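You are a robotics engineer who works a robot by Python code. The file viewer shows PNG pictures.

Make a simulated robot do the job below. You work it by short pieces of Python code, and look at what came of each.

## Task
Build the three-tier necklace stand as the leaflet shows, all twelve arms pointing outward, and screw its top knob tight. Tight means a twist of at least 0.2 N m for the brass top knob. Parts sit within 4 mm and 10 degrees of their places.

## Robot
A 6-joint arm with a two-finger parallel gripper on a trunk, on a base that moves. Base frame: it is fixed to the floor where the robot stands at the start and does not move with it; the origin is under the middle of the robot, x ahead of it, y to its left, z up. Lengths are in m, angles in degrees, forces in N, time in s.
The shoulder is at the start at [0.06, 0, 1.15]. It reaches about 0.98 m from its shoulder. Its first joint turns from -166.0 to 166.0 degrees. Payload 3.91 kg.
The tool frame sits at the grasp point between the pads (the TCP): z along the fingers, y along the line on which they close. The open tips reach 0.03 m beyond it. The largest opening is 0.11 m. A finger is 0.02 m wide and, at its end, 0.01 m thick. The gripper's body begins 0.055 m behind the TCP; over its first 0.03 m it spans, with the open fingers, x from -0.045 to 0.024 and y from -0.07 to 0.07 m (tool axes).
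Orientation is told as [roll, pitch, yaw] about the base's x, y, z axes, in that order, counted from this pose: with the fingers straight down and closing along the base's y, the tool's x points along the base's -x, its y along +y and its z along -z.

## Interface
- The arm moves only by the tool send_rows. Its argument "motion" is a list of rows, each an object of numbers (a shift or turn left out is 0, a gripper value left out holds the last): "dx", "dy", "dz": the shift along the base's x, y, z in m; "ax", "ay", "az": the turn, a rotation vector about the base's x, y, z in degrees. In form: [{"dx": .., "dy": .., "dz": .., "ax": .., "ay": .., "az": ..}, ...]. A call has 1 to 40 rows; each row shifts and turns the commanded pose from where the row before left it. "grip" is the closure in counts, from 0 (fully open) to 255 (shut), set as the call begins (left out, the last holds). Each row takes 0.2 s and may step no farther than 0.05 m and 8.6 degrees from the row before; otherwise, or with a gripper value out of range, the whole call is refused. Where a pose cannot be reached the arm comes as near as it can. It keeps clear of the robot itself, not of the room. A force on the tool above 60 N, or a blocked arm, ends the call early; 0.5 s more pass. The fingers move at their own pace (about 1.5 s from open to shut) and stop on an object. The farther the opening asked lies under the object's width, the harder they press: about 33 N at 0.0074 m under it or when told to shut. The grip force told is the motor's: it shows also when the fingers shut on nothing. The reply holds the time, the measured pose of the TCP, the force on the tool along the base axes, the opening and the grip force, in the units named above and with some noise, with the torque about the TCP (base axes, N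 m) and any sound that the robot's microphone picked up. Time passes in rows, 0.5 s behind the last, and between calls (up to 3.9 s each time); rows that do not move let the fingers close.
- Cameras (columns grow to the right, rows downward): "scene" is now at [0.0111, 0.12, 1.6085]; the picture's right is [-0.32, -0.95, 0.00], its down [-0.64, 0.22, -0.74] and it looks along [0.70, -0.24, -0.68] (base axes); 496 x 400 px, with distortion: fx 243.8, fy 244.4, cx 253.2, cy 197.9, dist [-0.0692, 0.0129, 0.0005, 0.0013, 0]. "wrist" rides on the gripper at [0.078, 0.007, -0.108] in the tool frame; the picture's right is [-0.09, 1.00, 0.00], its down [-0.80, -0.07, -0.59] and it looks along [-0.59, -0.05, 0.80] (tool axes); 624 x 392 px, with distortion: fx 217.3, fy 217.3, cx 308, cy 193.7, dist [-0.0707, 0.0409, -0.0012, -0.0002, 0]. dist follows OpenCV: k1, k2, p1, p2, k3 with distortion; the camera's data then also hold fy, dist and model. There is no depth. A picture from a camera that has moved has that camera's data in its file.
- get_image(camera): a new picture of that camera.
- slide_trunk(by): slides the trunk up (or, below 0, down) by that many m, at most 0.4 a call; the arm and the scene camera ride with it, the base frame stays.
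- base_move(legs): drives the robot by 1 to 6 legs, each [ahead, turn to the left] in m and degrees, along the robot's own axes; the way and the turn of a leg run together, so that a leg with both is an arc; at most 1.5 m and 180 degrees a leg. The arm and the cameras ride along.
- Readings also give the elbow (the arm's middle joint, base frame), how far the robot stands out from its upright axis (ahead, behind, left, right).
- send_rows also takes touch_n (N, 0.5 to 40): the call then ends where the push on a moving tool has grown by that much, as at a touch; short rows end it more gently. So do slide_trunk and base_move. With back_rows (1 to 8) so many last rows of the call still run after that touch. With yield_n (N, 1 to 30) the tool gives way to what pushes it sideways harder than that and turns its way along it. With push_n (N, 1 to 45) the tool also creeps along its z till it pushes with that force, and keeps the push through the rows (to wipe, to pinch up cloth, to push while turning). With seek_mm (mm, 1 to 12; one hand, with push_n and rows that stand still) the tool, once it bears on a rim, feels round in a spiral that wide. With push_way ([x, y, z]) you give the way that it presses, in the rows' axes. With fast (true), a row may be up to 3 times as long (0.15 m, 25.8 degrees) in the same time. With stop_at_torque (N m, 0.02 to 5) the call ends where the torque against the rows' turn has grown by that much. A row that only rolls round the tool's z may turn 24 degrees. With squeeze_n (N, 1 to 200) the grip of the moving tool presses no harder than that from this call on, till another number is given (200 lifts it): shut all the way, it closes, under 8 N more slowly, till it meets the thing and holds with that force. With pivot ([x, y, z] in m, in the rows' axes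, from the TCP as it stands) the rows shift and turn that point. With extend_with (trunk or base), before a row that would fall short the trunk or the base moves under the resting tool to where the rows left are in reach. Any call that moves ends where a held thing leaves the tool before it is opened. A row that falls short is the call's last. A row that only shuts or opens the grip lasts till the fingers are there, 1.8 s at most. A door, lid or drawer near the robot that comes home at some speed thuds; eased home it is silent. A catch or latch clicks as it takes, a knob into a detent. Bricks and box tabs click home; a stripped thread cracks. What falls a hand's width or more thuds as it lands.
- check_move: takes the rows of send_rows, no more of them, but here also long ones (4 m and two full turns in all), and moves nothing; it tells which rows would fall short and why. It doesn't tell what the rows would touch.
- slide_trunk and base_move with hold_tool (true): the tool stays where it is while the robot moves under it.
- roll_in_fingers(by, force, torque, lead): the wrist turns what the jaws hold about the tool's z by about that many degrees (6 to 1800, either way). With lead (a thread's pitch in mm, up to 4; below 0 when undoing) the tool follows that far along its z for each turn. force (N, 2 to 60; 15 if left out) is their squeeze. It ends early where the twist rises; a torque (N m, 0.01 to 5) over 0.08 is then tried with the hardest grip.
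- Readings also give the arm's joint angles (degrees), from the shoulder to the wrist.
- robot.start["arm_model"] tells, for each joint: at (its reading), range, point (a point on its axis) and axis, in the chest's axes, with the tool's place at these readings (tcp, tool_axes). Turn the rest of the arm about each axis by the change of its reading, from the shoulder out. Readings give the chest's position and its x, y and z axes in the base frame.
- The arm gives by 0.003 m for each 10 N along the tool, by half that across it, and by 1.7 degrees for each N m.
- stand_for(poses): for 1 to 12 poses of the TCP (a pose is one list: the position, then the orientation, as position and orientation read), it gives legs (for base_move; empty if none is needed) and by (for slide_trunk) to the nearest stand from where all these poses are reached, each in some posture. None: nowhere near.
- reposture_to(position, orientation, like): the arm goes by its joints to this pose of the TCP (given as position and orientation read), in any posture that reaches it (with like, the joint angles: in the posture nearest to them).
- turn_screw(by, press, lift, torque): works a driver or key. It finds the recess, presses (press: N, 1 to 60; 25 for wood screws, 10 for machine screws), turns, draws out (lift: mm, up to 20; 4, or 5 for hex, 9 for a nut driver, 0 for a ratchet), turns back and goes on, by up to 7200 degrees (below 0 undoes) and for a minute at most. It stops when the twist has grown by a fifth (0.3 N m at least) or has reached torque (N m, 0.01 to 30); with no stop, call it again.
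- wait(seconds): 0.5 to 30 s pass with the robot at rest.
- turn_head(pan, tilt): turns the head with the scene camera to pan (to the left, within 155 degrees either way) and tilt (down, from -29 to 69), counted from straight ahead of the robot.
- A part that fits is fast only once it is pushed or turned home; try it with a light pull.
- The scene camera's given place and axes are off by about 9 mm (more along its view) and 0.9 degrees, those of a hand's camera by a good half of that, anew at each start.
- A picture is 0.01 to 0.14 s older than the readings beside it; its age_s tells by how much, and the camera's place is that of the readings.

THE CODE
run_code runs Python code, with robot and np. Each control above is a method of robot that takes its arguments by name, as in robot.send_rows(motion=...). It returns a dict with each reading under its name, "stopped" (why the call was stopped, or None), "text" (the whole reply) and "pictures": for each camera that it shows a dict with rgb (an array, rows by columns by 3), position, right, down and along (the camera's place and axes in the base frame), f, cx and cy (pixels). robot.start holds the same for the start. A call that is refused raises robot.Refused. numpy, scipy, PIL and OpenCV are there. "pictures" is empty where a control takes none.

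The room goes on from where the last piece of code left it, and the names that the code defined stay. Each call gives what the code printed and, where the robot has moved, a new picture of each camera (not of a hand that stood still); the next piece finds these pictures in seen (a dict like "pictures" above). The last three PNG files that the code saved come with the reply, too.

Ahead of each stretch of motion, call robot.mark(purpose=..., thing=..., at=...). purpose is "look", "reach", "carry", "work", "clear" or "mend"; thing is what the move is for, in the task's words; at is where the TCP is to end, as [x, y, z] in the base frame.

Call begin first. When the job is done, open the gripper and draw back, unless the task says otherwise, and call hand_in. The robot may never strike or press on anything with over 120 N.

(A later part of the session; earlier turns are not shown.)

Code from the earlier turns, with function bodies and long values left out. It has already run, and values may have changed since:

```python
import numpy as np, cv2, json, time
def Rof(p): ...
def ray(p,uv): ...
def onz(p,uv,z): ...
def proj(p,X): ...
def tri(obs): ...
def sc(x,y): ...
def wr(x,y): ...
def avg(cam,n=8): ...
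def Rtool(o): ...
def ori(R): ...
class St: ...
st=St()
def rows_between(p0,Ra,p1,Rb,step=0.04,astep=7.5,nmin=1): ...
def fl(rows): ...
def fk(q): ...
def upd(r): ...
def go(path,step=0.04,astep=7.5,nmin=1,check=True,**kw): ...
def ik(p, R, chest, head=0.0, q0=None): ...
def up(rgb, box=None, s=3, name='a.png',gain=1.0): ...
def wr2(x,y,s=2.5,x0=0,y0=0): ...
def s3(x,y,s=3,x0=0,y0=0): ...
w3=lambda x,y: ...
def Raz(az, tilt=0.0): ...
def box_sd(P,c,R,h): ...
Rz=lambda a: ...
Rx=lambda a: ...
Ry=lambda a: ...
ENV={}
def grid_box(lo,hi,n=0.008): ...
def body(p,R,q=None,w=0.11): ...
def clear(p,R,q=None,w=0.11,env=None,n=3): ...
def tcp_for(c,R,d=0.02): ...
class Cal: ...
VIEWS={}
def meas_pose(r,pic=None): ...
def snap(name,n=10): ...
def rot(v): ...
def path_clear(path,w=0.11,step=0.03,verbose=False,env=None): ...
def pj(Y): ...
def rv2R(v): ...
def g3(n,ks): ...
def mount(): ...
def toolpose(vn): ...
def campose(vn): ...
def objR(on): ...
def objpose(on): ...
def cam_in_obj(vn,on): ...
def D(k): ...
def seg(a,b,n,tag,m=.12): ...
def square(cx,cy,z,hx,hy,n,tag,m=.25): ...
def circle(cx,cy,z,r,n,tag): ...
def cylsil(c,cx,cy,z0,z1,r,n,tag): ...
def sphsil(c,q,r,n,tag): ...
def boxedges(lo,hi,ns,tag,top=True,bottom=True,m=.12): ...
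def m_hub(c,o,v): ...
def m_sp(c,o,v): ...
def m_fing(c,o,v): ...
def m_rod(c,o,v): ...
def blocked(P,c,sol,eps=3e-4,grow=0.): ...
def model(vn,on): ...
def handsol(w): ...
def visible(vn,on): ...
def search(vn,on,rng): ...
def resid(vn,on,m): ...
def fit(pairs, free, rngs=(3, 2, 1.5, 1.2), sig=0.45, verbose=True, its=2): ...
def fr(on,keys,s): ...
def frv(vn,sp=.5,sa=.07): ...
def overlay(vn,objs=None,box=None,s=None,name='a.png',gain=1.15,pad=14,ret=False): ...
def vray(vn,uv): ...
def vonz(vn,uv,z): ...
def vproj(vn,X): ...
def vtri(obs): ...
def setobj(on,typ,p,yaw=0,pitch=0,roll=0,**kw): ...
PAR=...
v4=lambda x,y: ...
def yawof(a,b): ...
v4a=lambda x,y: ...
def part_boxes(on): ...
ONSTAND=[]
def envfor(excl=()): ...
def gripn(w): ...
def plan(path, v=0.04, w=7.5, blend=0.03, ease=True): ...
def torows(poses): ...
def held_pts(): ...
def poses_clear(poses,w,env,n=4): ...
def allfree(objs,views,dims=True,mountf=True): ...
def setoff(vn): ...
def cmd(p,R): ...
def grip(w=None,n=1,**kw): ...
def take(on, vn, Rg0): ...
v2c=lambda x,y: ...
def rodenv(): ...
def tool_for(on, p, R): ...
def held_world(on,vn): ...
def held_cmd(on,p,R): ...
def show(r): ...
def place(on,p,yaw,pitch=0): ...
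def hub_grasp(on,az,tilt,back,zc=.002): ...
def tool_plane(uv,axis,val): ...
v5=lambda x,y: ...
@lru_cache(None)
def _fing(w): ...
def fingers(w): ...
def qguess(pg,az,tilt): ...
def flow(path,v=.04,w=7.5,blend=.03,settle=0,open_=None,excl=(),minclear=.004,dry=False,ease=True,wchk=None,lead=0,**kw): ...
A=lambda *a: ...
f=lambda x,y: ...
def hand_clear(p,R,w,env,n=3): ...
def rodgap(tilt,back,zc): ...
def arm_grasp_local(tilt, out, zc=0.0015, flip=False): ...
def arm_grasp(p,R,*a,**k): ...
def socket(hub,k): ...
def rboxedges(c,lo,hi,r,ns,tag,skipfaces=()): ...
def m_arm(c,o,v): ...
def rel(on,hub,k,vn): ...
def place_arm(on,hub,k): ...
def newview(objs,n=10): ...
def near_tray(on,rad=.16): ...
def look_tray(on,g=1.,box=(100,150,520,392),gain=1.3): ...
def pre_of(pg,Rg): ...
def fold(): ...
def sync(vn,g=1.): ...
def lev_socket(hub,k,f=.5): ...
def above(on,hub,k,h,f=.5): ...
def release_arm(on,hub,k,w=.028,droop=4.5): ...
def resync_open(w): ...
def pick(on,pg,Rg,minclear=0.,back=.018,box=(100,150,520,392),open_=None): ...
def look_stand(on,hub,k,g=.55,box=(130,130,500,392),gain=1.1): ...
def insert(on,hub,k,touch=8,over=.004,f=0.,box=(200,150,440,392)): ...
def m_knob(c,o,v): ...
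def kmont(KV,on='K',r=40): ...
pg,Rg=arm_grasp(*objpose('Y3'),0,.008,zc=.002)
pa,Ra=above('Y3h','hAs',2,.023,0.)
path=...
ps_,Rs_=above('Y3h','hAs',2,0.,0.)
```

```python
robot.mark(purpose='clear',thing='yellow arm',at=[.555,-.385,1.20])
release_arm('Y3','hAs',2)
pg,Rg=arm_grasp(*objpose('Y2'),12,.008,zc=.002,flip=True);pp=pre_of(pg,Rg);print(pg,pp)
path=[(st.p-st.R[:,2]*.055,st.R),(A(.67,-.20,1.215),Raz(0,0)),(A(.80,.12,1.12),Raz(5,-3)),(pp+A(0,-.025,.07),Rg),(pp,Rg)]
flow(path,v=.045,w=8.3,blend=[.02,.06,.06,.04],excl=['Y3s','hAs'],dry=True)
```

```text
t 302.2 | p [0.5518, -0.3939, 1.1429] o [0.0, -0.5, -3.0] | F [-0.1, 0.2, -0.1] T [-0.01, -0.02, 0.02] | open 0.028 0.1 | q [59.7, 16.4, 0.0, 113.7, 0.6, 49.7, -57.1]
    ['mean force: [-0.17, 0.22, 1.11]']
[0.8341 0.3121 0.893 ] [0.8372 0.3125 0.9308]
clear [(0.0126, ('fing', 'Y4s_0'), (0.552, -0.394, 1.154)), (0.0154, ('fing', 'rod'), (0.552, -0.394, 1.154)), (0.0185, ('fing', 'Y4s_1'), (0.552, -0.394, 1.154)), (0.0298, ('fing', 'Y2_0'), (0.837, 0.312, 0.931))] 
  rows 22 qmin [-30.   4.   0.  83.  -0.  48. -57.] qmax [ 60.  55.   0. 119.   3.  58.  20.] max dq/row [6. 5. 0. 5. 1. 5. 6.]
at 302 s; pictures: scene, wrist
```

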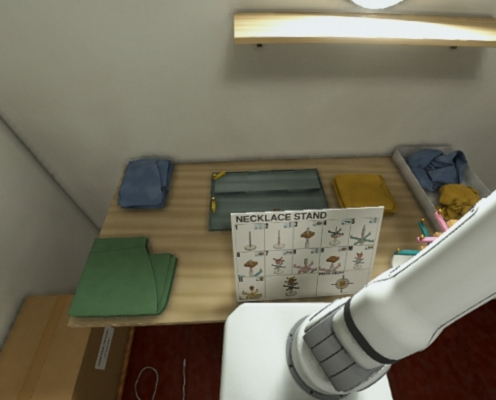

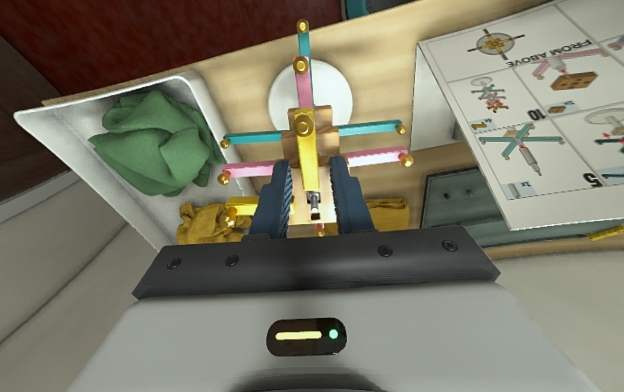

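```python
robot.mark(purpose='reach',thing='yellow arm',at=pg.tolist())
flow(path,v=.045,w=8.3,blend=[.02,.06,.06,.04],excl=['Y3s','hAs'],settle=2)
vn=newview(['Y2','Y1']);fit([(vn,'Y2')],frv(vn,.6,.1),rngs=(2.5,1.5,1.2));sync(vn,.55)
overlay(vn,name='a.png',box=(100,130,520,370),gain=1.3)
```

```text
clear [(0.0126, ('fing', 'Y4s_0'), (0.552, -0.394, 1.154)), (0.0154, ('fing', 'rod'), (0.552, -0.394, 1.154)), (0.0185, ('fing', 'Y4s_1'), (0.552, -0.394, 1.154)), (0.0298, ('fing', 'Y2_0'), (0.837, 0.312, 0.931))] 
  rows 22 qmin [-30.   4.   0.  83.  -0.  48. -57.] qmax [ 60.  55.   0. 119.   3.  58.  20.] max dq/row [6. 5. 0. 5. 1. 5. 6.]
t 307.1 | p [0.8366, 0.3136, 0.9303] o [0.1, 6.5, 7.7] | F [-0.3, 0.1, 0.3] T [-0.01, 0.0, -0.05] | open 0.028 0.1 | q [-30.3, 55.0, 0.0, 82.9, 3.4, 48.2, 20.2]
    ['mean force: [0.37, 0.51, -0.33]']
v81 dev from cmd mm [array([-0.6,  1.1, -0.5]), array([-0. ,  0. , -1.2]), array([ 0.3, -0.4, -2. ])] deg [array([ 0.08,  0.14, -0.01]), array([-0.01,  0.19,  0.01]), array([0.05, 0.22, 0.02])]
  v81 x=-0.08(0.30) y=-0.71(0.13) z=-0.27(0.49) a=-0.03(0.10) b=0.01(0.10) c=0.07(0.09)
  stat {'v81:Y2': (138, 0.39)}
seen offset mm [-0.25 -0.31 -1.42] deg [0.01 0.19 0.08]
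a.png box (100, 130, 520, 370) s 3.571
at 307 s; pictures: scene, wrist, a.png
```

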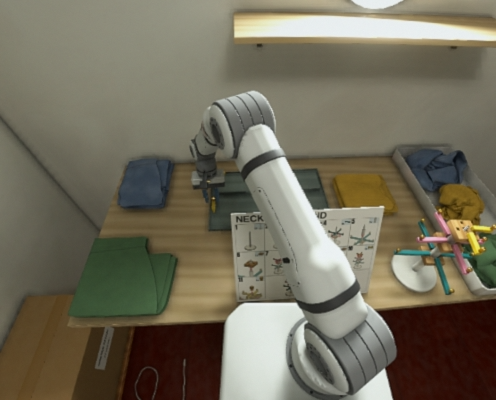

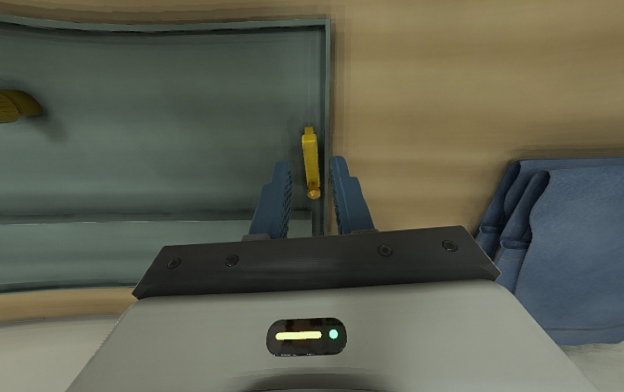

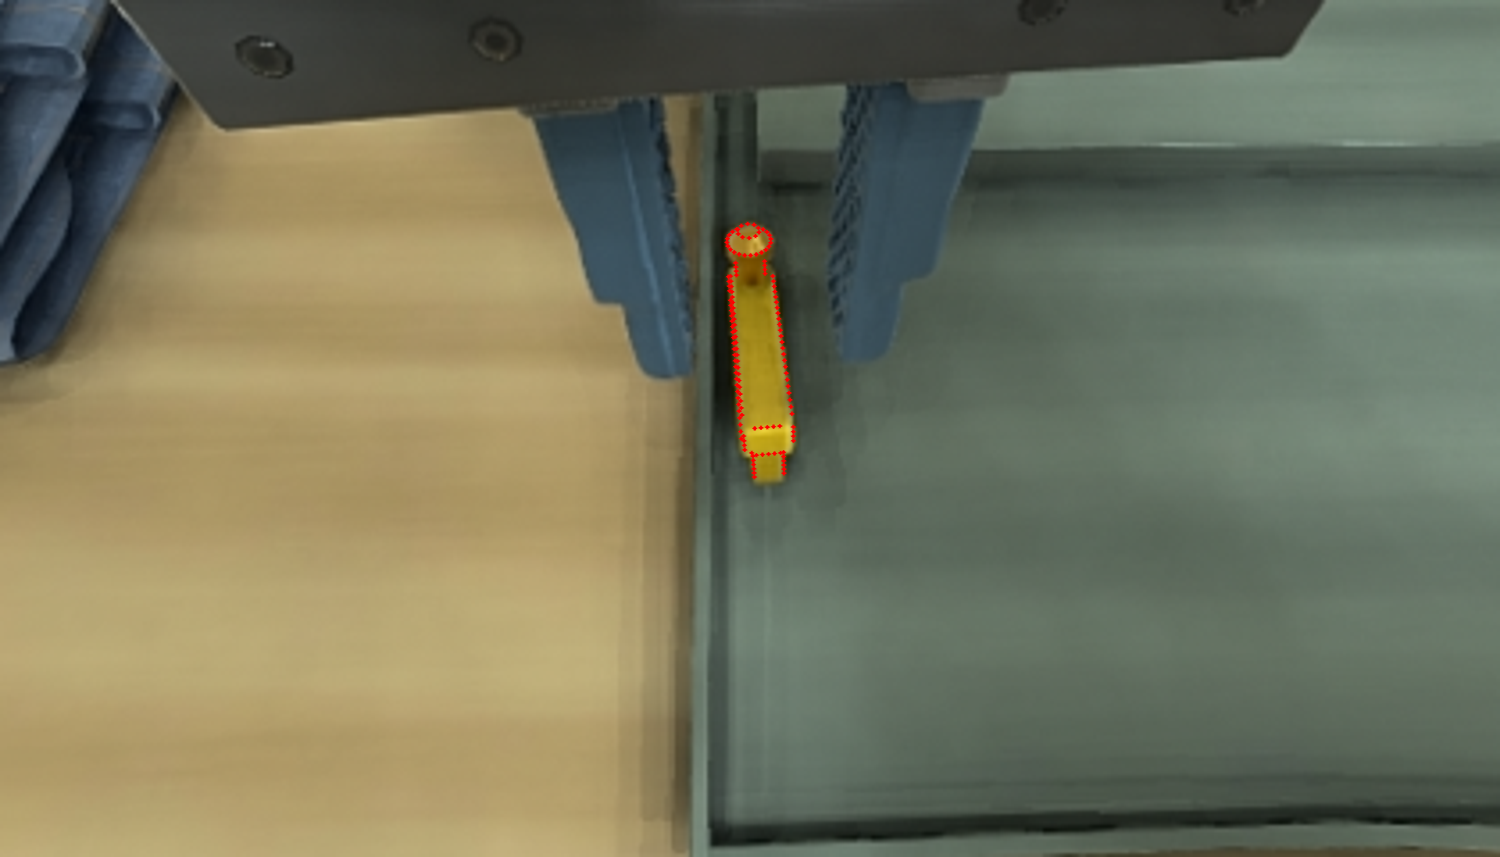

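```python
vn=pick('Y2',pg,Rg,box=(200,130,420,300))
pa,Ra=above('Y2h','hAs',0,.023,0.);print(pa,yawof([0,0],-Ra[:2,0]))
path=[(st.p+A(0.0,0,.085),st.R),(A(.795,.06,1.11),Raz(4,0)),(A(.70,-.28,1.215),Raz(-2,8)),(pa+A(.012,.01,.04),Ra),(pa,Ra)]
flow(path,v=.045,w=8.3,blend=[.04,.06,.06,.025],excl=['floor','rimL'],dry=True)
ps_,Rs_=above('Y2h','hAs',0,0.,0.);print(hand_clear(ps_,Rs_,.028,envfor(),5))
```

```text
clear [(0.0056, ('fing', 'rimL'), (0.834, 0.312, 0.893)), (0.0154, ('fing', 'floor'), (0.834, 0.312, 0.893)), (0.0604, ('fing', 'ridge'), (0.835, 0.312, 0.897)), (0.0796, ('fing', 'rimF'), (0.834, 0.312, 0.893))] 
  rows 5 qmin [-30.  55.   0.  83.   3.  45.  20.] qmax [-30.  58.   0.  83.   3.  48.  20.] max dq/row [0. 1. 0. 0. 0. 1. 0.]
t 309.0 | p [0.8345, 0.3129, 0.8933] o [0.2, 6.5, 7.8] | F [0.2, 0.6, -0.6] T [0.01, 0.02, -0.02] | open 0.028 0.1 | q [-30.4, 58.4, 0.0, 82.7, 3.6, 45.0, 19.9]
t 309.8 | p [0.8346, 0.313, 0.8931] o [0.2, 6.5, 7.8] | F [-0.2, -0.4, 0.1] T [0.02, 0.02, -0.01] | open 0.011 32.8 | q [-30.4, 58.4, 0.0, 82.6, 3.6, 45.0, 19.9]
    ['mean force: [0.06, -0.03, 0.03]']
v82 dev from cmd mm [array([0.5, 0.9, 0.1]), array([0.5, 0.2, 0.9]), array([-0.6,  0.5,  0.3])] deg [array([0.18, 0.16, 0.08]), array([0.06, 0.1 , 0.13]), array([0.08, 0.25, 0.07])]
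  v82 x=0.08(0.27) y=-0.74(0.11) z=0.03(0.45) a=-0.01(0.08) b=0.00(0.08) c=0.05(0.08)
seen offset mm [ 0.25 -0.13  0.4 ] deg [0.09 0.17 0.14]
in hand [-12.35   0.13 -31.6 ] [-0.18 18.21 -0.12]
  Y2h x=-12.35(0.27) y=0.24(0.09) z=-31.56(0.43) yaw=-0.70(0.18) pitch=18.12(0.37)
  stat {'v82:Y2h': (59, 0.29)}
a.png box (200, 130, 420, 300) s 5.882
[ 0.6021 -0.3966  1.1676] -2.0880293798776135
clear [(0.007, ('held', 'hAs_0'), (0.602, -0.397, 1.168)), (0.0109, ('held', 'rod'), (0.602, -0.397, 1.168)), (0.0161, ('fing', 'rod'), (0.602, -0.397, 1.168)), (0.0163, ('held', 'Y4s_0'), (0.602, -0.397, 1.168))] 
  rows 22 qmin [-30.   9.   0.  83.  -0.  46. -65.] qmax [ 59.  57.   0. 118.  13.  53.  20.] max dq/row [6. 5. 0. 6. 2. 3. 7.]
[(0.0023, 'fing', 'hAs_0'), (0.0114, 'fing', 'Y4s_0'), (0.0129, 'fing', 'rod'), (0.0151, 'fing', 'Y4s_1'), (0.0217, 'fing', 's3s_0')]
at 310 s; pictures: scene, wrist, a.png
```

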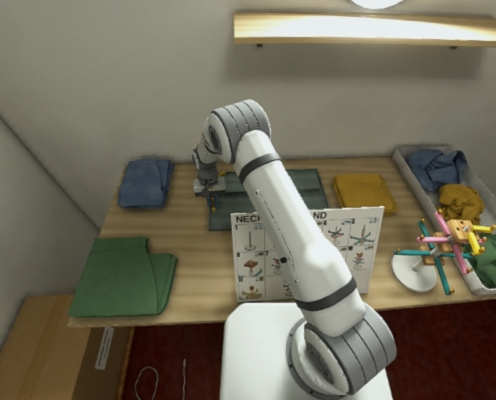

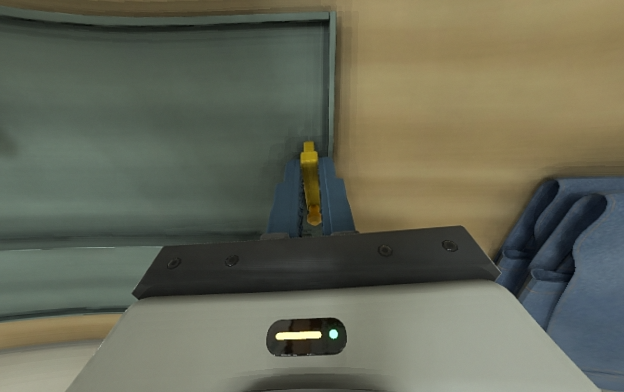

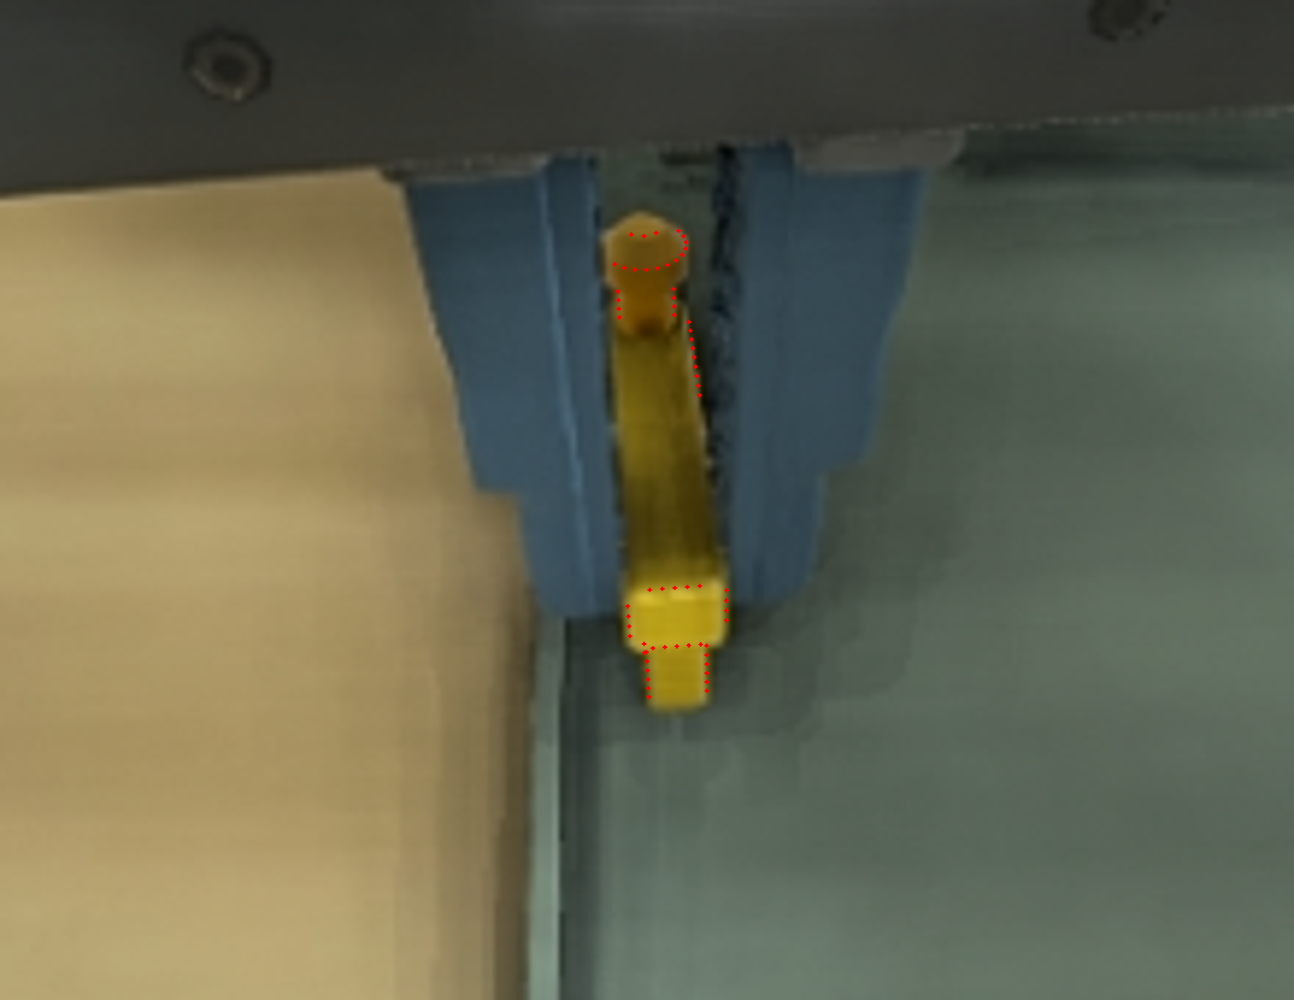

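```python
PAR['Y2h.yaw']=-.3
pa,Ra=above('Y2h','hAs',0,.023,0.);path[-2]=(pa+A(.012,.01,.04),Ra);path[-1]=(pa,Ra)
robot.mark(purpose='carry',thing='yellow arm',at=ps_.tolist())
flow(path,v=.045,w=8.3,blend=[.04,.06,.06,.025],excl=['floor','rimL'],settle=3,minclear=.006)
vn=look_stand('Y2h','hAs',0,box=(150,150,470,392),gain=1.0)
```

```text
clear [(0.007, ('held', 'hAs_0'), (0.602, -0.397, 1.168)), (0.0109, ('held', 'rod'), (0.602, -0.397, 1.168)), (0.0162, ('fing', 'rod'), (0.602, -0.397, 1.168)), (0.0163, ('held', 'Y4s_0'), (0.602, -0.397, 1.168))] 
  rows 22 qmin [-30.   9.   0.  83.  -0.  46. -65.] qmax [ 59.  57.   0. 118.  13.  53.  20.] max dq/row [6. 5. 0. 6. 2. 3. 7.]
t 314.9 | p [0.6015, -0.3952, 1.1688] o [0.0, -11.6, -2.5] | F [0.4, -0.4, -0.7] T [0.04, 0.04, -0.02] | open 0.0109 32.4 | q [58.6, 15.2, 0.0, 111.4, 12.9, 47.5, -64.3]
    ['mean force: [-0.05, 0.11, -0.27]']
v83 dev from cmd mm [array([-0.6,  1.5,  1.2]), array([-0.6,  0.9,  1.3]), array([0.6, 1.2, 0. ])] deg [array([0.1 , 0.15, 0.01]), array([-0.04,  0.21, -0.04]), array([-0.07,  0.4 ,  0.09])]
  v83 x=-0.54(0.19) y=-0.04(0.14) z=-0.41(0.30) a=-0.08(0.04) b=0.02(0.06) c=0.00(0.07)
  hAs x=580.01(0.20) y=-395.29(0.14) z=1110.82(0.26) yaw=-3.04(0.33) pitch=-0.49(0.48) roll=0.26(0.68)
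  Y2h x=-12.36(0.19) y=0.37(0.10) z=-31.58(0.23) yaw=-0.28(0.17) pitch=18.12(0.24)
  stat {'v83:rod': (36, 0.3), 'v83:hCs': (22, 0.3), 'v83:hBs': (26, 0.35), 'v83:hAs': (85, 0.4), 'v83:Y2h': (62, 0.37)}
seen offset mm [-0.8   1.18  0.47] deg [-0.08  0.27  0.03]
peg tip in socket frame mm [-0.78  1.19  7.26] ypr [ 0.29  0.76 -0.35]
a.png box (150, 150, 470, 392) s 4.132
at 315 s; pictures: scene, wrist, a.png
```

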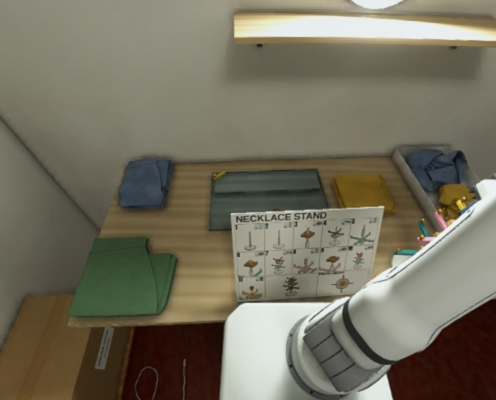

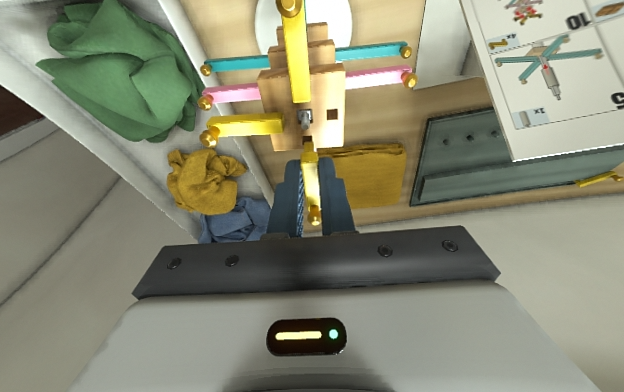

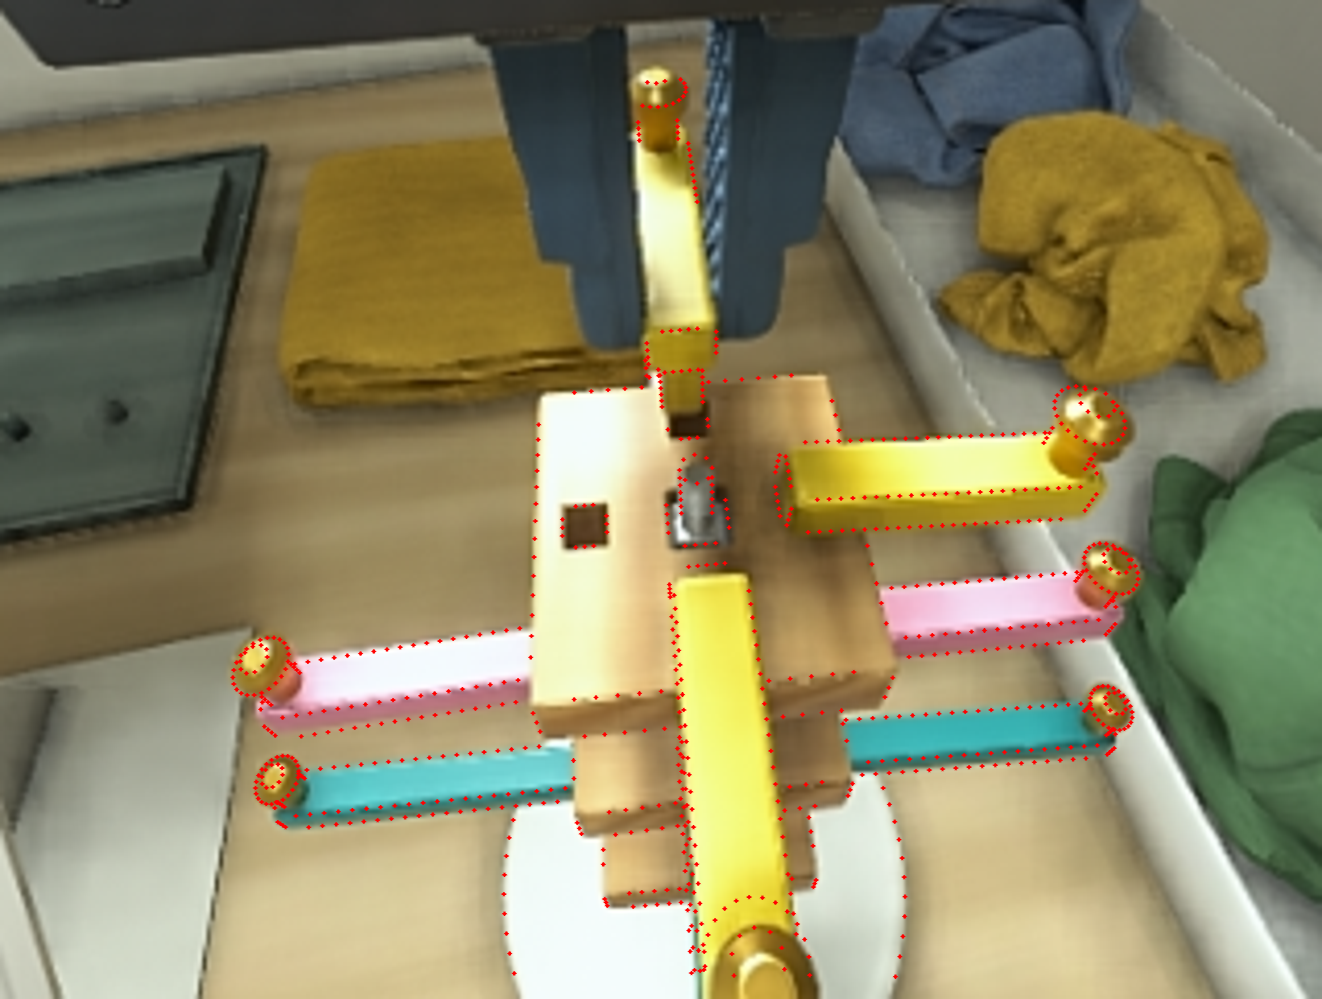

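```python
v83=vn
vn=insert('Y2h','hAs',0,box=(170,150,450,392))
for on,k in (('Y3s',2),('Y4s',3)):
    fit([(v83,on),(vn,on)],{**fr(on,'x y z',.8),**fr(on,'yaw pitch roll',2.)},rngs=(4,3,2,1.5,1.2))
    p,R=socket('hAs',k);print(on,(R.T@(objpose(on)[0]-p)*1e3).round(2))
overlay(vn,name='a.png',box=(170,150,450,392),gain=1.0)
```

```text
t 317.6 | p [0.602, -0.3959, 1.1457] o [-0.3, -12.0, -2.6] | F [0.6, 0.0, 1.5] T [-0.01, 0.02, 0.01] | open 0.0109 33.3 | q [58.8, 17.1, 0.0, 112.9, 14.3, 44.0, -66.1]
    ["stopped in row 10: the force on the tool changed by as much as was asked; the commanded pose now lies on the row's line, as far along as the tool got"]
v84 dev from cmd mm [array([ 0.1,  0.9, -0. ]), array([ 0.3, -0.5,  0.1]), array([ 0.8,  0.1, -0.5])] deg [array([-0.22, -0.23,  0.12]), array([-0.11, -0.27,  0.27]), array([-0.04, -0.26,  0.3 ])]
  v84 x=-0.45(0.19) y=-0.22(0.11) z=-0.29(0.33) a=-0.06(0.03) b=0.02(0.06) c=0.01(0.07)
  Y2h x=-12.35(0.17) y=0.50(0.12) z=-31.59(0.19) yaw=-0.33(0.20) pitch=18.14(0.29)
peg tip in socket frame mm [ -0.01  -0.02 -15.55] ypr [ 0.18  0.26 -0.41]
a.png box (170, 150, 450, 392) s 4.132
  Y3s x=559.56(0.30) y=-394.18(0.09) z=1112.39(0.41) yaw=176.90(0.16) pitch=3.74(0.47) roll=0.79(0.42)
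  stat {'v83:Y3s': (76, 1.5), 'v84:Y3s': (67, 0.42)}
Y3s [ 0.46 -0.03  1.75]
  Y4s x=578.45(0.30) y=-415.76(0.19) z=1112.50(0.40) yaw=267.31(0.37) pitch=3.85(0.49) roll=2.30(0.54)
  stat {'v83:Y4s': (115, 1.08), 'v84:Y4s': (112, 0.45)}
Y4s [ 0.52 -0.46  1.78]
a.png box (170, 150, 450, 392) s 4.132
at 318 s; pictures: scene, wrist, a.png
```

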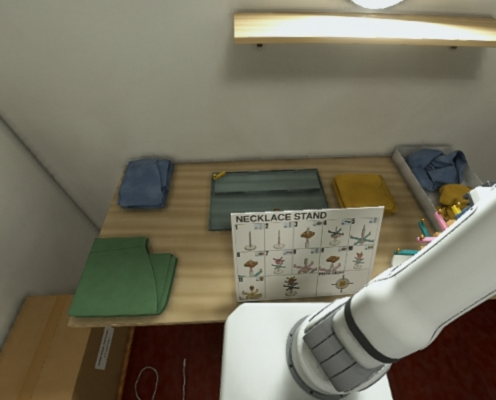

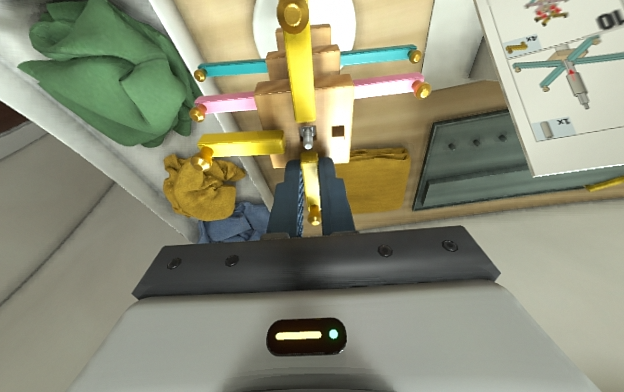

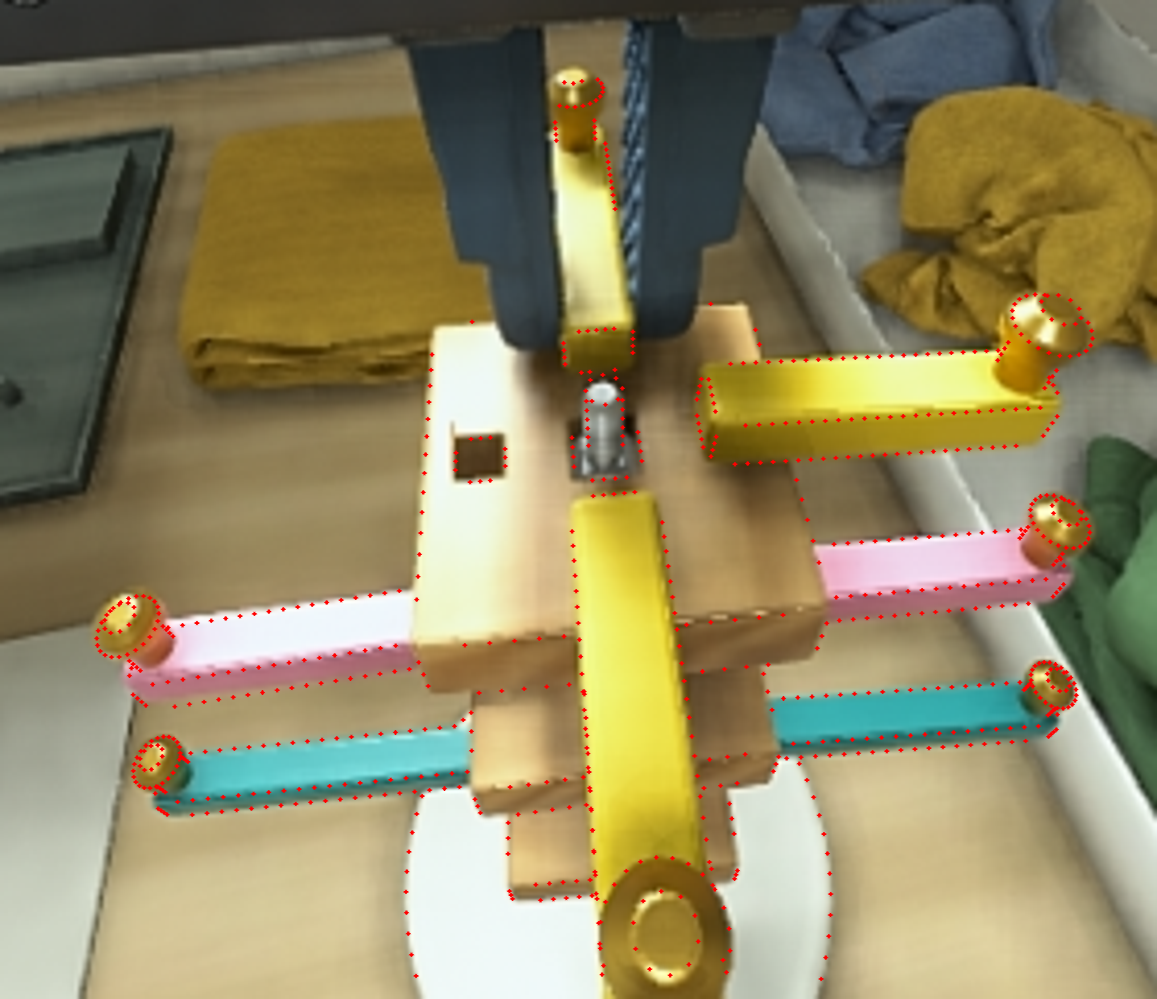

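```python
robot.mark(purpose='clear',thing='yellow arm',at=[.595,-.39,1.20])
release_arm('Y2','hAs',0)
pg,Rg=arm_grasp(*objpose('Y1'),6,.008,zc=.0025);pp=pre_of(pg,Rg);print(pg,pp)
path=[(st.p-st.R[:,2]*.05+A(.004,0,.005),st.R),(A(.70,-.22,1.205),Raz(-15,7)),(A(.85,.05,1.06),Raz(-35,6)),(pp+A(-.035,-.035,.045),Rg),(pp,Rg)]
flow(path,v=.045,w=8.3,blend=[.02,.06,.06,.04],excl=['Y2s','hAs'],dry=True)
flow(path,v=.045,w=8.3,blend=[.02,.06,.06,.04],excl=['rod','Y1','ridge','floor']+ONSTAND,dry=True)
```

```text
t 318.3 | p [0.602, -0.3959, 1.1452] o [-0.2, -12.0, -2.6] | F [-0.6, 0.7, 0.6] T [-0.01, 0.0, 0.0] | open 0.0278 0.0 | q [58.8, 17.2, 0.0, 112.9, 14.4, 43.9, -66.1]
    ['mean force: [-0.15, -0.08, 0.57]']
[1.0042 0.2949 0.8974] [1.0023 0.2972 0.9352]
clear [(0.0132, ('fing', 'Y4s_0'), (0.601, -0.396, 1.156)), (0.014, ('fing', 'rod'), (0.601, -0.396, 1.156)), (0.0185, ('fing', 'Y4s_1'), (0.601, -0.396, 1.156)), (0.0243, ('fing', 'Y1_2'), (1.002, 0.297, 0.935))] 
  rows 22 qmin [-25.   7.   0.  45.  -7.  38. -66.] qmax [ 59.  72.   0. 118.  14.  62.  79.] max dq/row [ 6.  7.  0. 11.  2.  5. 10.]
clear [(0.0243, ('hand', 'wall'), (1.002, 0.297, 0.935)), (0.049, ('fing', 'rimB'), (1.002, 0.297, 0.935)), (0.0511, ('fing', 'rimL'), (1.002, 0.297, 0.935)), (0.0604, ('fore', 'shelf'), (0.903, 0.146, 1.024))] 
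  rows 22 qmin [-25.   7.   0.  45.  -7.  38. -66.] qmax [ 59.  72.   0. 118.  14.  62.  79.] max dq/row [ 6.  7.  0. 11.  2.  5. 10.]
at 318 s; pictures: scene, wrist
```

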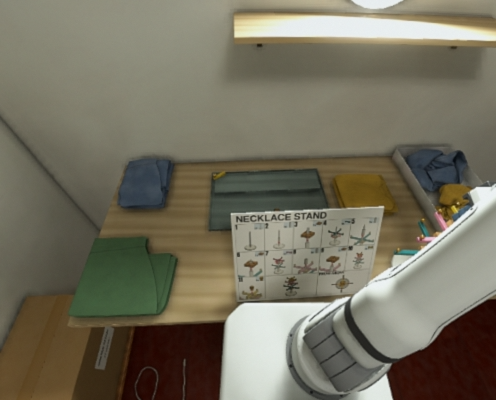

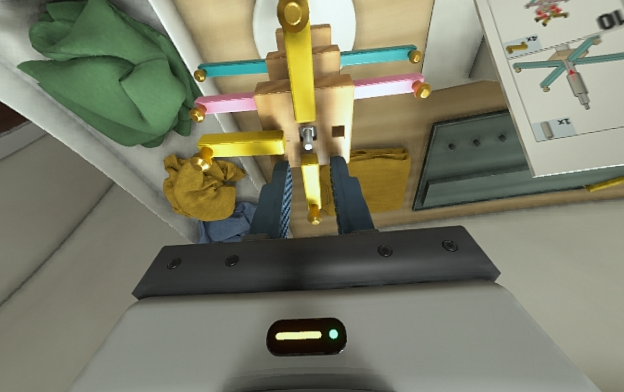

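```python
print(ENV['wall'])
from PIL import Image
a=np.clip(VIEWS['v81']['img']*1.2,0,255).astype(np.uint8)[260:392,0:200];b=np.clip(VIEWS['v78']['img']*1.2,0,255).astype(np.uint8)[170:302,0:200]
Image.fromarray(np.vstack([a,b])).resize((1000,1320),Image.BICUBIC).save('a.png')
for tl in (6,12):
    pg_,Rg_=arm_grasp(*objpose('Y1'),tl,.008,zc=.0025)
    print(tl,clear(pg_,Rg_,qguess(pg_,-51,tl),.028,envfor(['Y1','ridge','floor']),n=5))
```

```text
(array([1.225, 0.04 , 1.2  ]), array([[ 0.9979, -0.0645,  0.    ],
       [ 0.0645,  0.9979,  0.    ],
       [ 0.    ,  0.    ,  1.    ]]), array([0.1, 2. , 1. ]))
6 (array([-24.9215,  75.6291,   0.    ,  43.2107,  -6.7345,  59.87  ,  79.3027]), np.float64(1.0262873324966558e-10), [(0.0115, 'fing', 'rimB'), (0.0226, 'fing', 'rimL'), (0.0226, 'hand', 'wall'), (0.0566, 'upper', 'leaflet'), (0.0643, 'fore', 'wall')])
12 (array([-26.7619,  74.6175,   0.    ,  45.8739, -13.9111,  57.7121,  85.0983]), np.float64(1.7601492858562838e-11), [(0.0125, 'fing', 'rimB'), (0.0227, 'fing', 'rimL'), (0.0281, 'hand', 'wall'), (0.0628, 'upper', 'leaflet'), (0.0757, 'fing', 'wall')])
at 318 s; pictures: a.png
```

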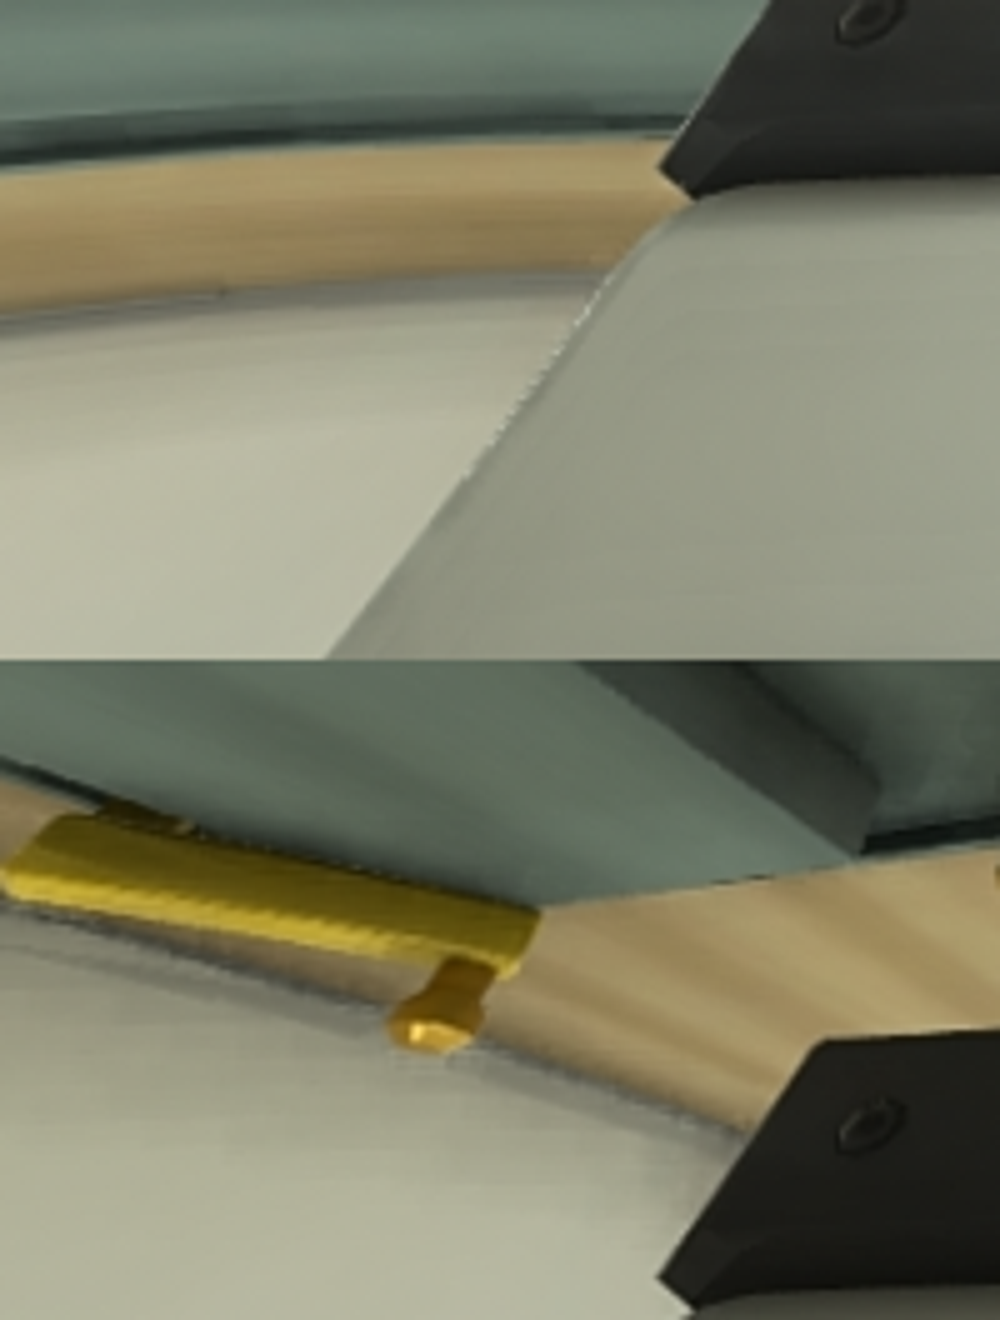

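```python
print(vonz('v81',(20,260+308/5),.843),vonz('v81',(110,260+268/5),.843),vonz('v78',(140,170+(1115-660)/5),.843),vonz('v78',(60,170+(990-660)/5),.843))
for y in (0,.15,.3): print(y,1.225-.1/.9979-(y-.04)*.0646)
```

```text
[ 1.1497 -0.1483  0.843 ] [ 1.1366 -0.0133  0.843 ] [1.1006 0.5004 0.843 ] [1.1149 0.384  0.843 ]
0 1.127373558071951
0.15 1.117683558071951
0.3 1.107993558071951
at 318 s; pictures: none, as the robot has not moved
```

```python
pg,Rg=arm_grasp(*objpose('Y1'),10,.008,zc=.002);pp=pre_of(pg,Rg)
path=[(st.p-st.R[:,2]*.05+A(.004,0,.005),st.R),(A(.70,-.22,1.205),Raz(-15,7)),(A(.85,.05,1.06),Raz(-35,8)),(pp+A(-.035,-.035,.045),Rg),(pp,Rg)]
robot.mark(purpose='reach',thing='yellow arm',at=pg.tolist())
flow(path,v=.042,w=8.3,blend=[.02,.06,.06,.04],excl=['Y2s','hAs'],settle=3)
vn=newview(['Y1']);fit([(vn,'Y1')],{**frv(vn,.6,.1),**fr('Y1','x y',1.),**fr('Y1','yaw',1.5)},rngs=(4,2.5,1.5,1.2));sync(vn,.55)
overlay(vn,name='a.png',box=(100,130,520,370),gain=1.3)
```

```text
clear [(0.0131, ('fing', 'Y4s_0'), (0.601, -0.396, 1.156)), (0.0139, ('fing', 'rod'), (0.601, -0.396, 1.156)), (0.0183, ('fing', 'Y4s_1'), (0.601, -0.396, 1.156)), (0.0225, ('fing', 'Y1_2'), (1.0, 0.3, 0.935))] 
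  rows 23 qmin [-27.   7.   0.  47. -12.  37. -66.] qmax [ 59.  71.   0. 119.  14.  60.  83.] max dq/row [ 6.  7.  0. 11.  2.  4. 10.]
t 323.6 | p [0.9992, 0.2992, 0.9341] o [-0.3, -10.0, -51.0] | F [0.1, -0.4, -1.4] T [-0.03, 0.02, 0.0] | open 0.0278 0.1 | q [-26.4, 71.1, 0.0, 47.2, -11.3, 60.2, 83.1]
    ['mean force: [0.01, 0.13, 0.22]']
v85 dev from cmd mm [array([-0.6, -1.1, -0.8]), array([ 0.1, -1.8, -1.1]), array([-0.3, -1.3, -2.2])] deg [array([-0.18,  0.23,  0.  ]), array([-0.1 ,  0.15, -0.15]), array([ 0.07,  0.29, -0.15])]
  v85 x=0.32(0.52) y=-0.04(0.52) z=-0.66(0.46) a=0.02(0.10) b=0.01(0.10) c=0.00(0.10)
  Y1 x=1010.28(0.53) y=286.33(0.54) yaw=128.25(0.21)
  stat {'v85:Y1': (135, 0.36)}
seen offset mm [-0.04 -1.36 -1.93] deg [-0.05  0.24 -0.09]
a.png box (100, 130, 520, 370) s 3.571
at 324 s; pictures: scene, wrist, a.png
```

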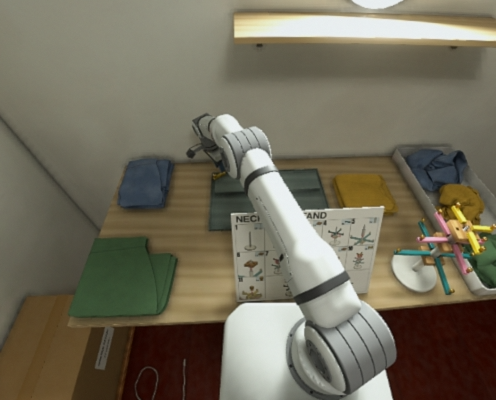

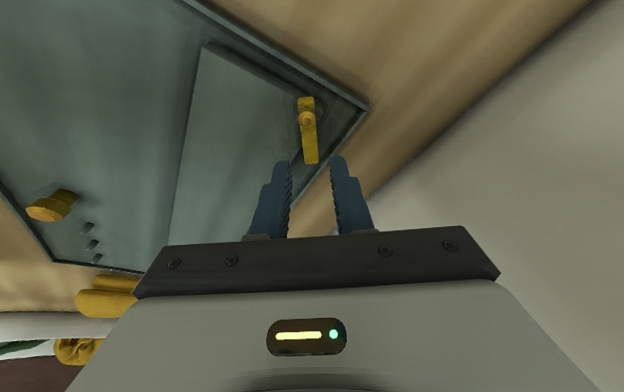

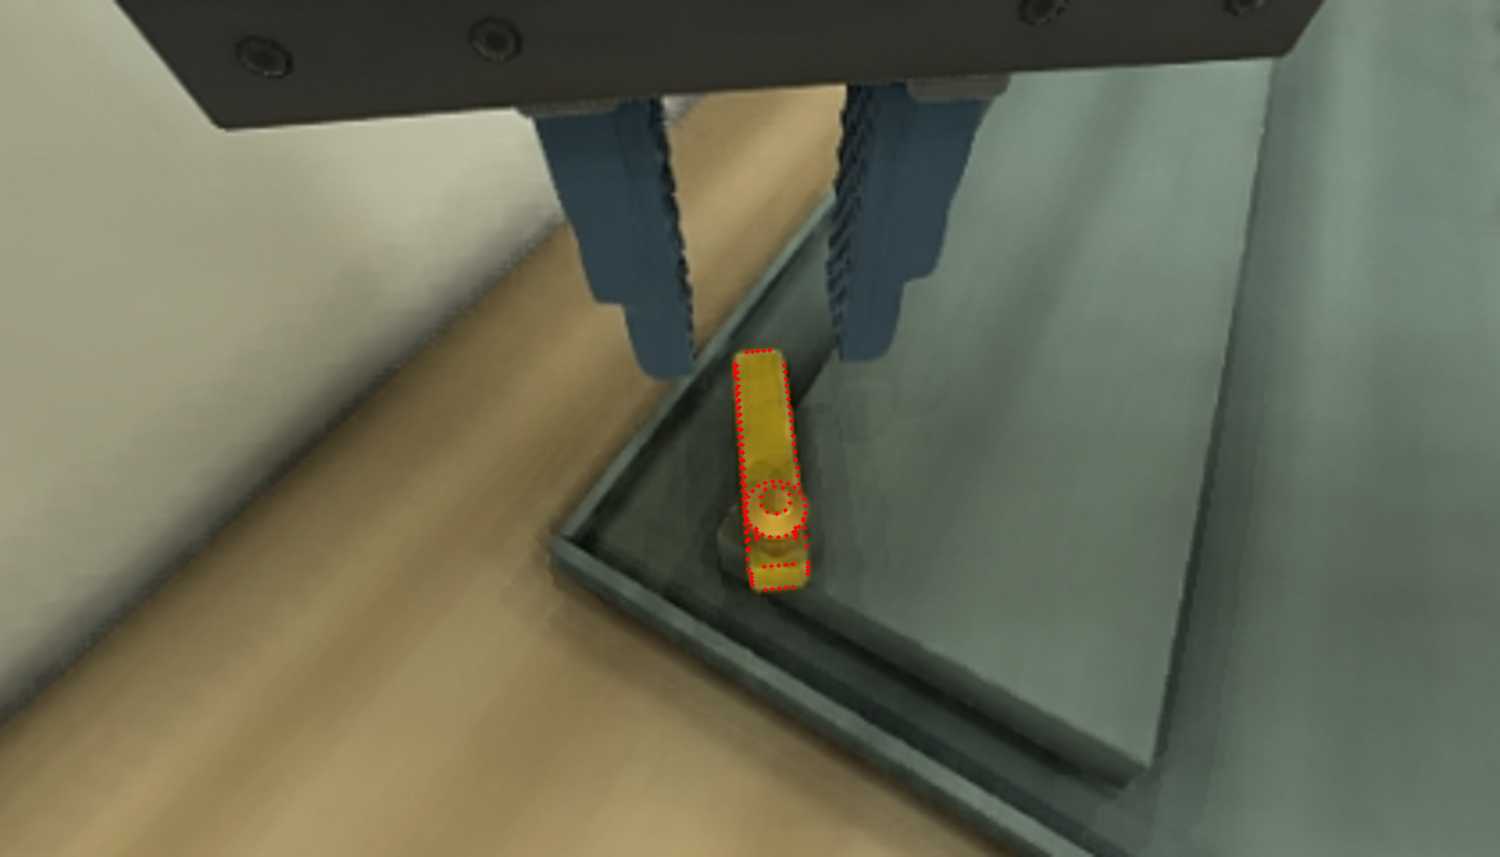

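```python
pg,Rg=arm_grasp(*objpose('Y1'),10,.008,zc=.0025)
vn=pick('Y1',pg,Rg,box=(180,130,440,330))
pa,Ra=above('Y1h','hAs',1,.023,0.);print(pa,yawof([0,0],-Ra[:2,0]))
path=[(st.p+A(-.004,0,.06),st.R),(A(.85,.08,1.06),Raz(-65,8)),(A(.68,-.20,1.225),Raz(-85,10)),(pa+A(.008,.015,.045),Ra),(pa,Ra)]
flow(path,v=.043,w=8.3,blend=[.03,.06,.06,.025],excl=['floor','ridge'],dry=True)
ps_,Rs_=above('Y1h','hAs',1,0.,0.);print(hand_clear(ps_,Rs_,.028,envfor(),5))
```

```text
clear [(0.0022, ('fing', 'ridge'), (1.002, 0.297, 0.898)), (0.0124, ('fing', 'rimB'), (1.002, 0.297, 0.898)), (0.0198, ('fing', 'floor'), (1.002, 0.297, 0.898)), (0.0227, ('fing', 'rimL'), (1.002, 0.297, 0.898))] 
  rows 5 qmin [-26.  71.   0.  45. -12.  58.  83.] qmax [-26.  75.   0.  47. -11.  60.  84.] max dq/row [0. 1. 0. 1. 0. 0. 0.]
t 325.6 | p [1.0016, 0.2973, 0.8962] o [-0.2, -9.9, -51.5] | F [-0.2, 0.1, -0.6] T [-0.05, -0.03, 0.0] | open 0.0278 0.1 | q [-26.2, 75.2, 0.0, 44.5, -11.4, 58.9, 83.6]
t 326.5 | p [1.0035, 0.2977, 0.8985] o [-0.2, -9.9, -51.5] | F [1.4, -0.8, -0.9] T [-0.01, 0.02, 0.02] | open 0.0107 33.3 | q [-26.2, 75.2, 0.0, 44.4, -11.4, 59.0, 83.6]
    ['mean force: [0.16, -0.01, -0.09]']
v86 dev from cmd mm [array([1.4, 1. , 0.7]), array([ 0.6,  0.4, -0. ]), array([-0. ,  0.7,  0.4])] deg [array([-0.04,  0.22,  0.21]), array([-0.08,  0.21,  0.1 ]), array([-0.04,  0.3 ,  0.1 ])]
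  v86 x=-0.77(0.15) y=-0.49(0.22) z=-0.31(0.37) a=-0.01(0.08) b=0.02(0.08) c=0.02(0.08)
seen offset mm [0.01 0.26 0.11] deg [-0.07  0.26  0.16]
in hand [ 13.48  -0.06 -33.87] [179.84   0.11  -0.25]
  Y1h x=13.45(0.32) y=0.05(0.20) z=-33.48(0.35) yaw=179.91(0.28) pitch=0.20(0.26)
  stat {'v86:Y1h': (96, 0.55)}
a.png box (180, 130, 440, 330) s 5.0
[ 0.5817 -0.362   1.1673] -92.94999370479997
clear [(0.007, ('held', 'hAs_0'), (0.582, -0.362, 1.167)), (0.0107, ('held', 'rod'), (0.582, -0.362, 1.167)), (0.0149, ('held', 'rimB'), (1.001, 0.297, 0.908)), (0.016, ('held', 'Y2s_0'), (0.582, -0.362, 1.167))] 
  rows 23 qmin [-26.   2.   0.  46. -12.  43.  48.] qmax [ 51.  74.   0. 119.  -9.  59.  86.] max dq/row [ 6.  7.  0. 12.  1.  5.  4.]
[(0.0038, 'fing', 'hAs_0'), (0.0131, 'fing', 'Y3s_0'), (0.0132, 'fing', 'Y2s_0'), (0.0151, 'fing', 'Y3s_1'), (0.0154, 'fing', 'Y2s_1')]
at 327 s; pictures: scene, wrist, a.png
```

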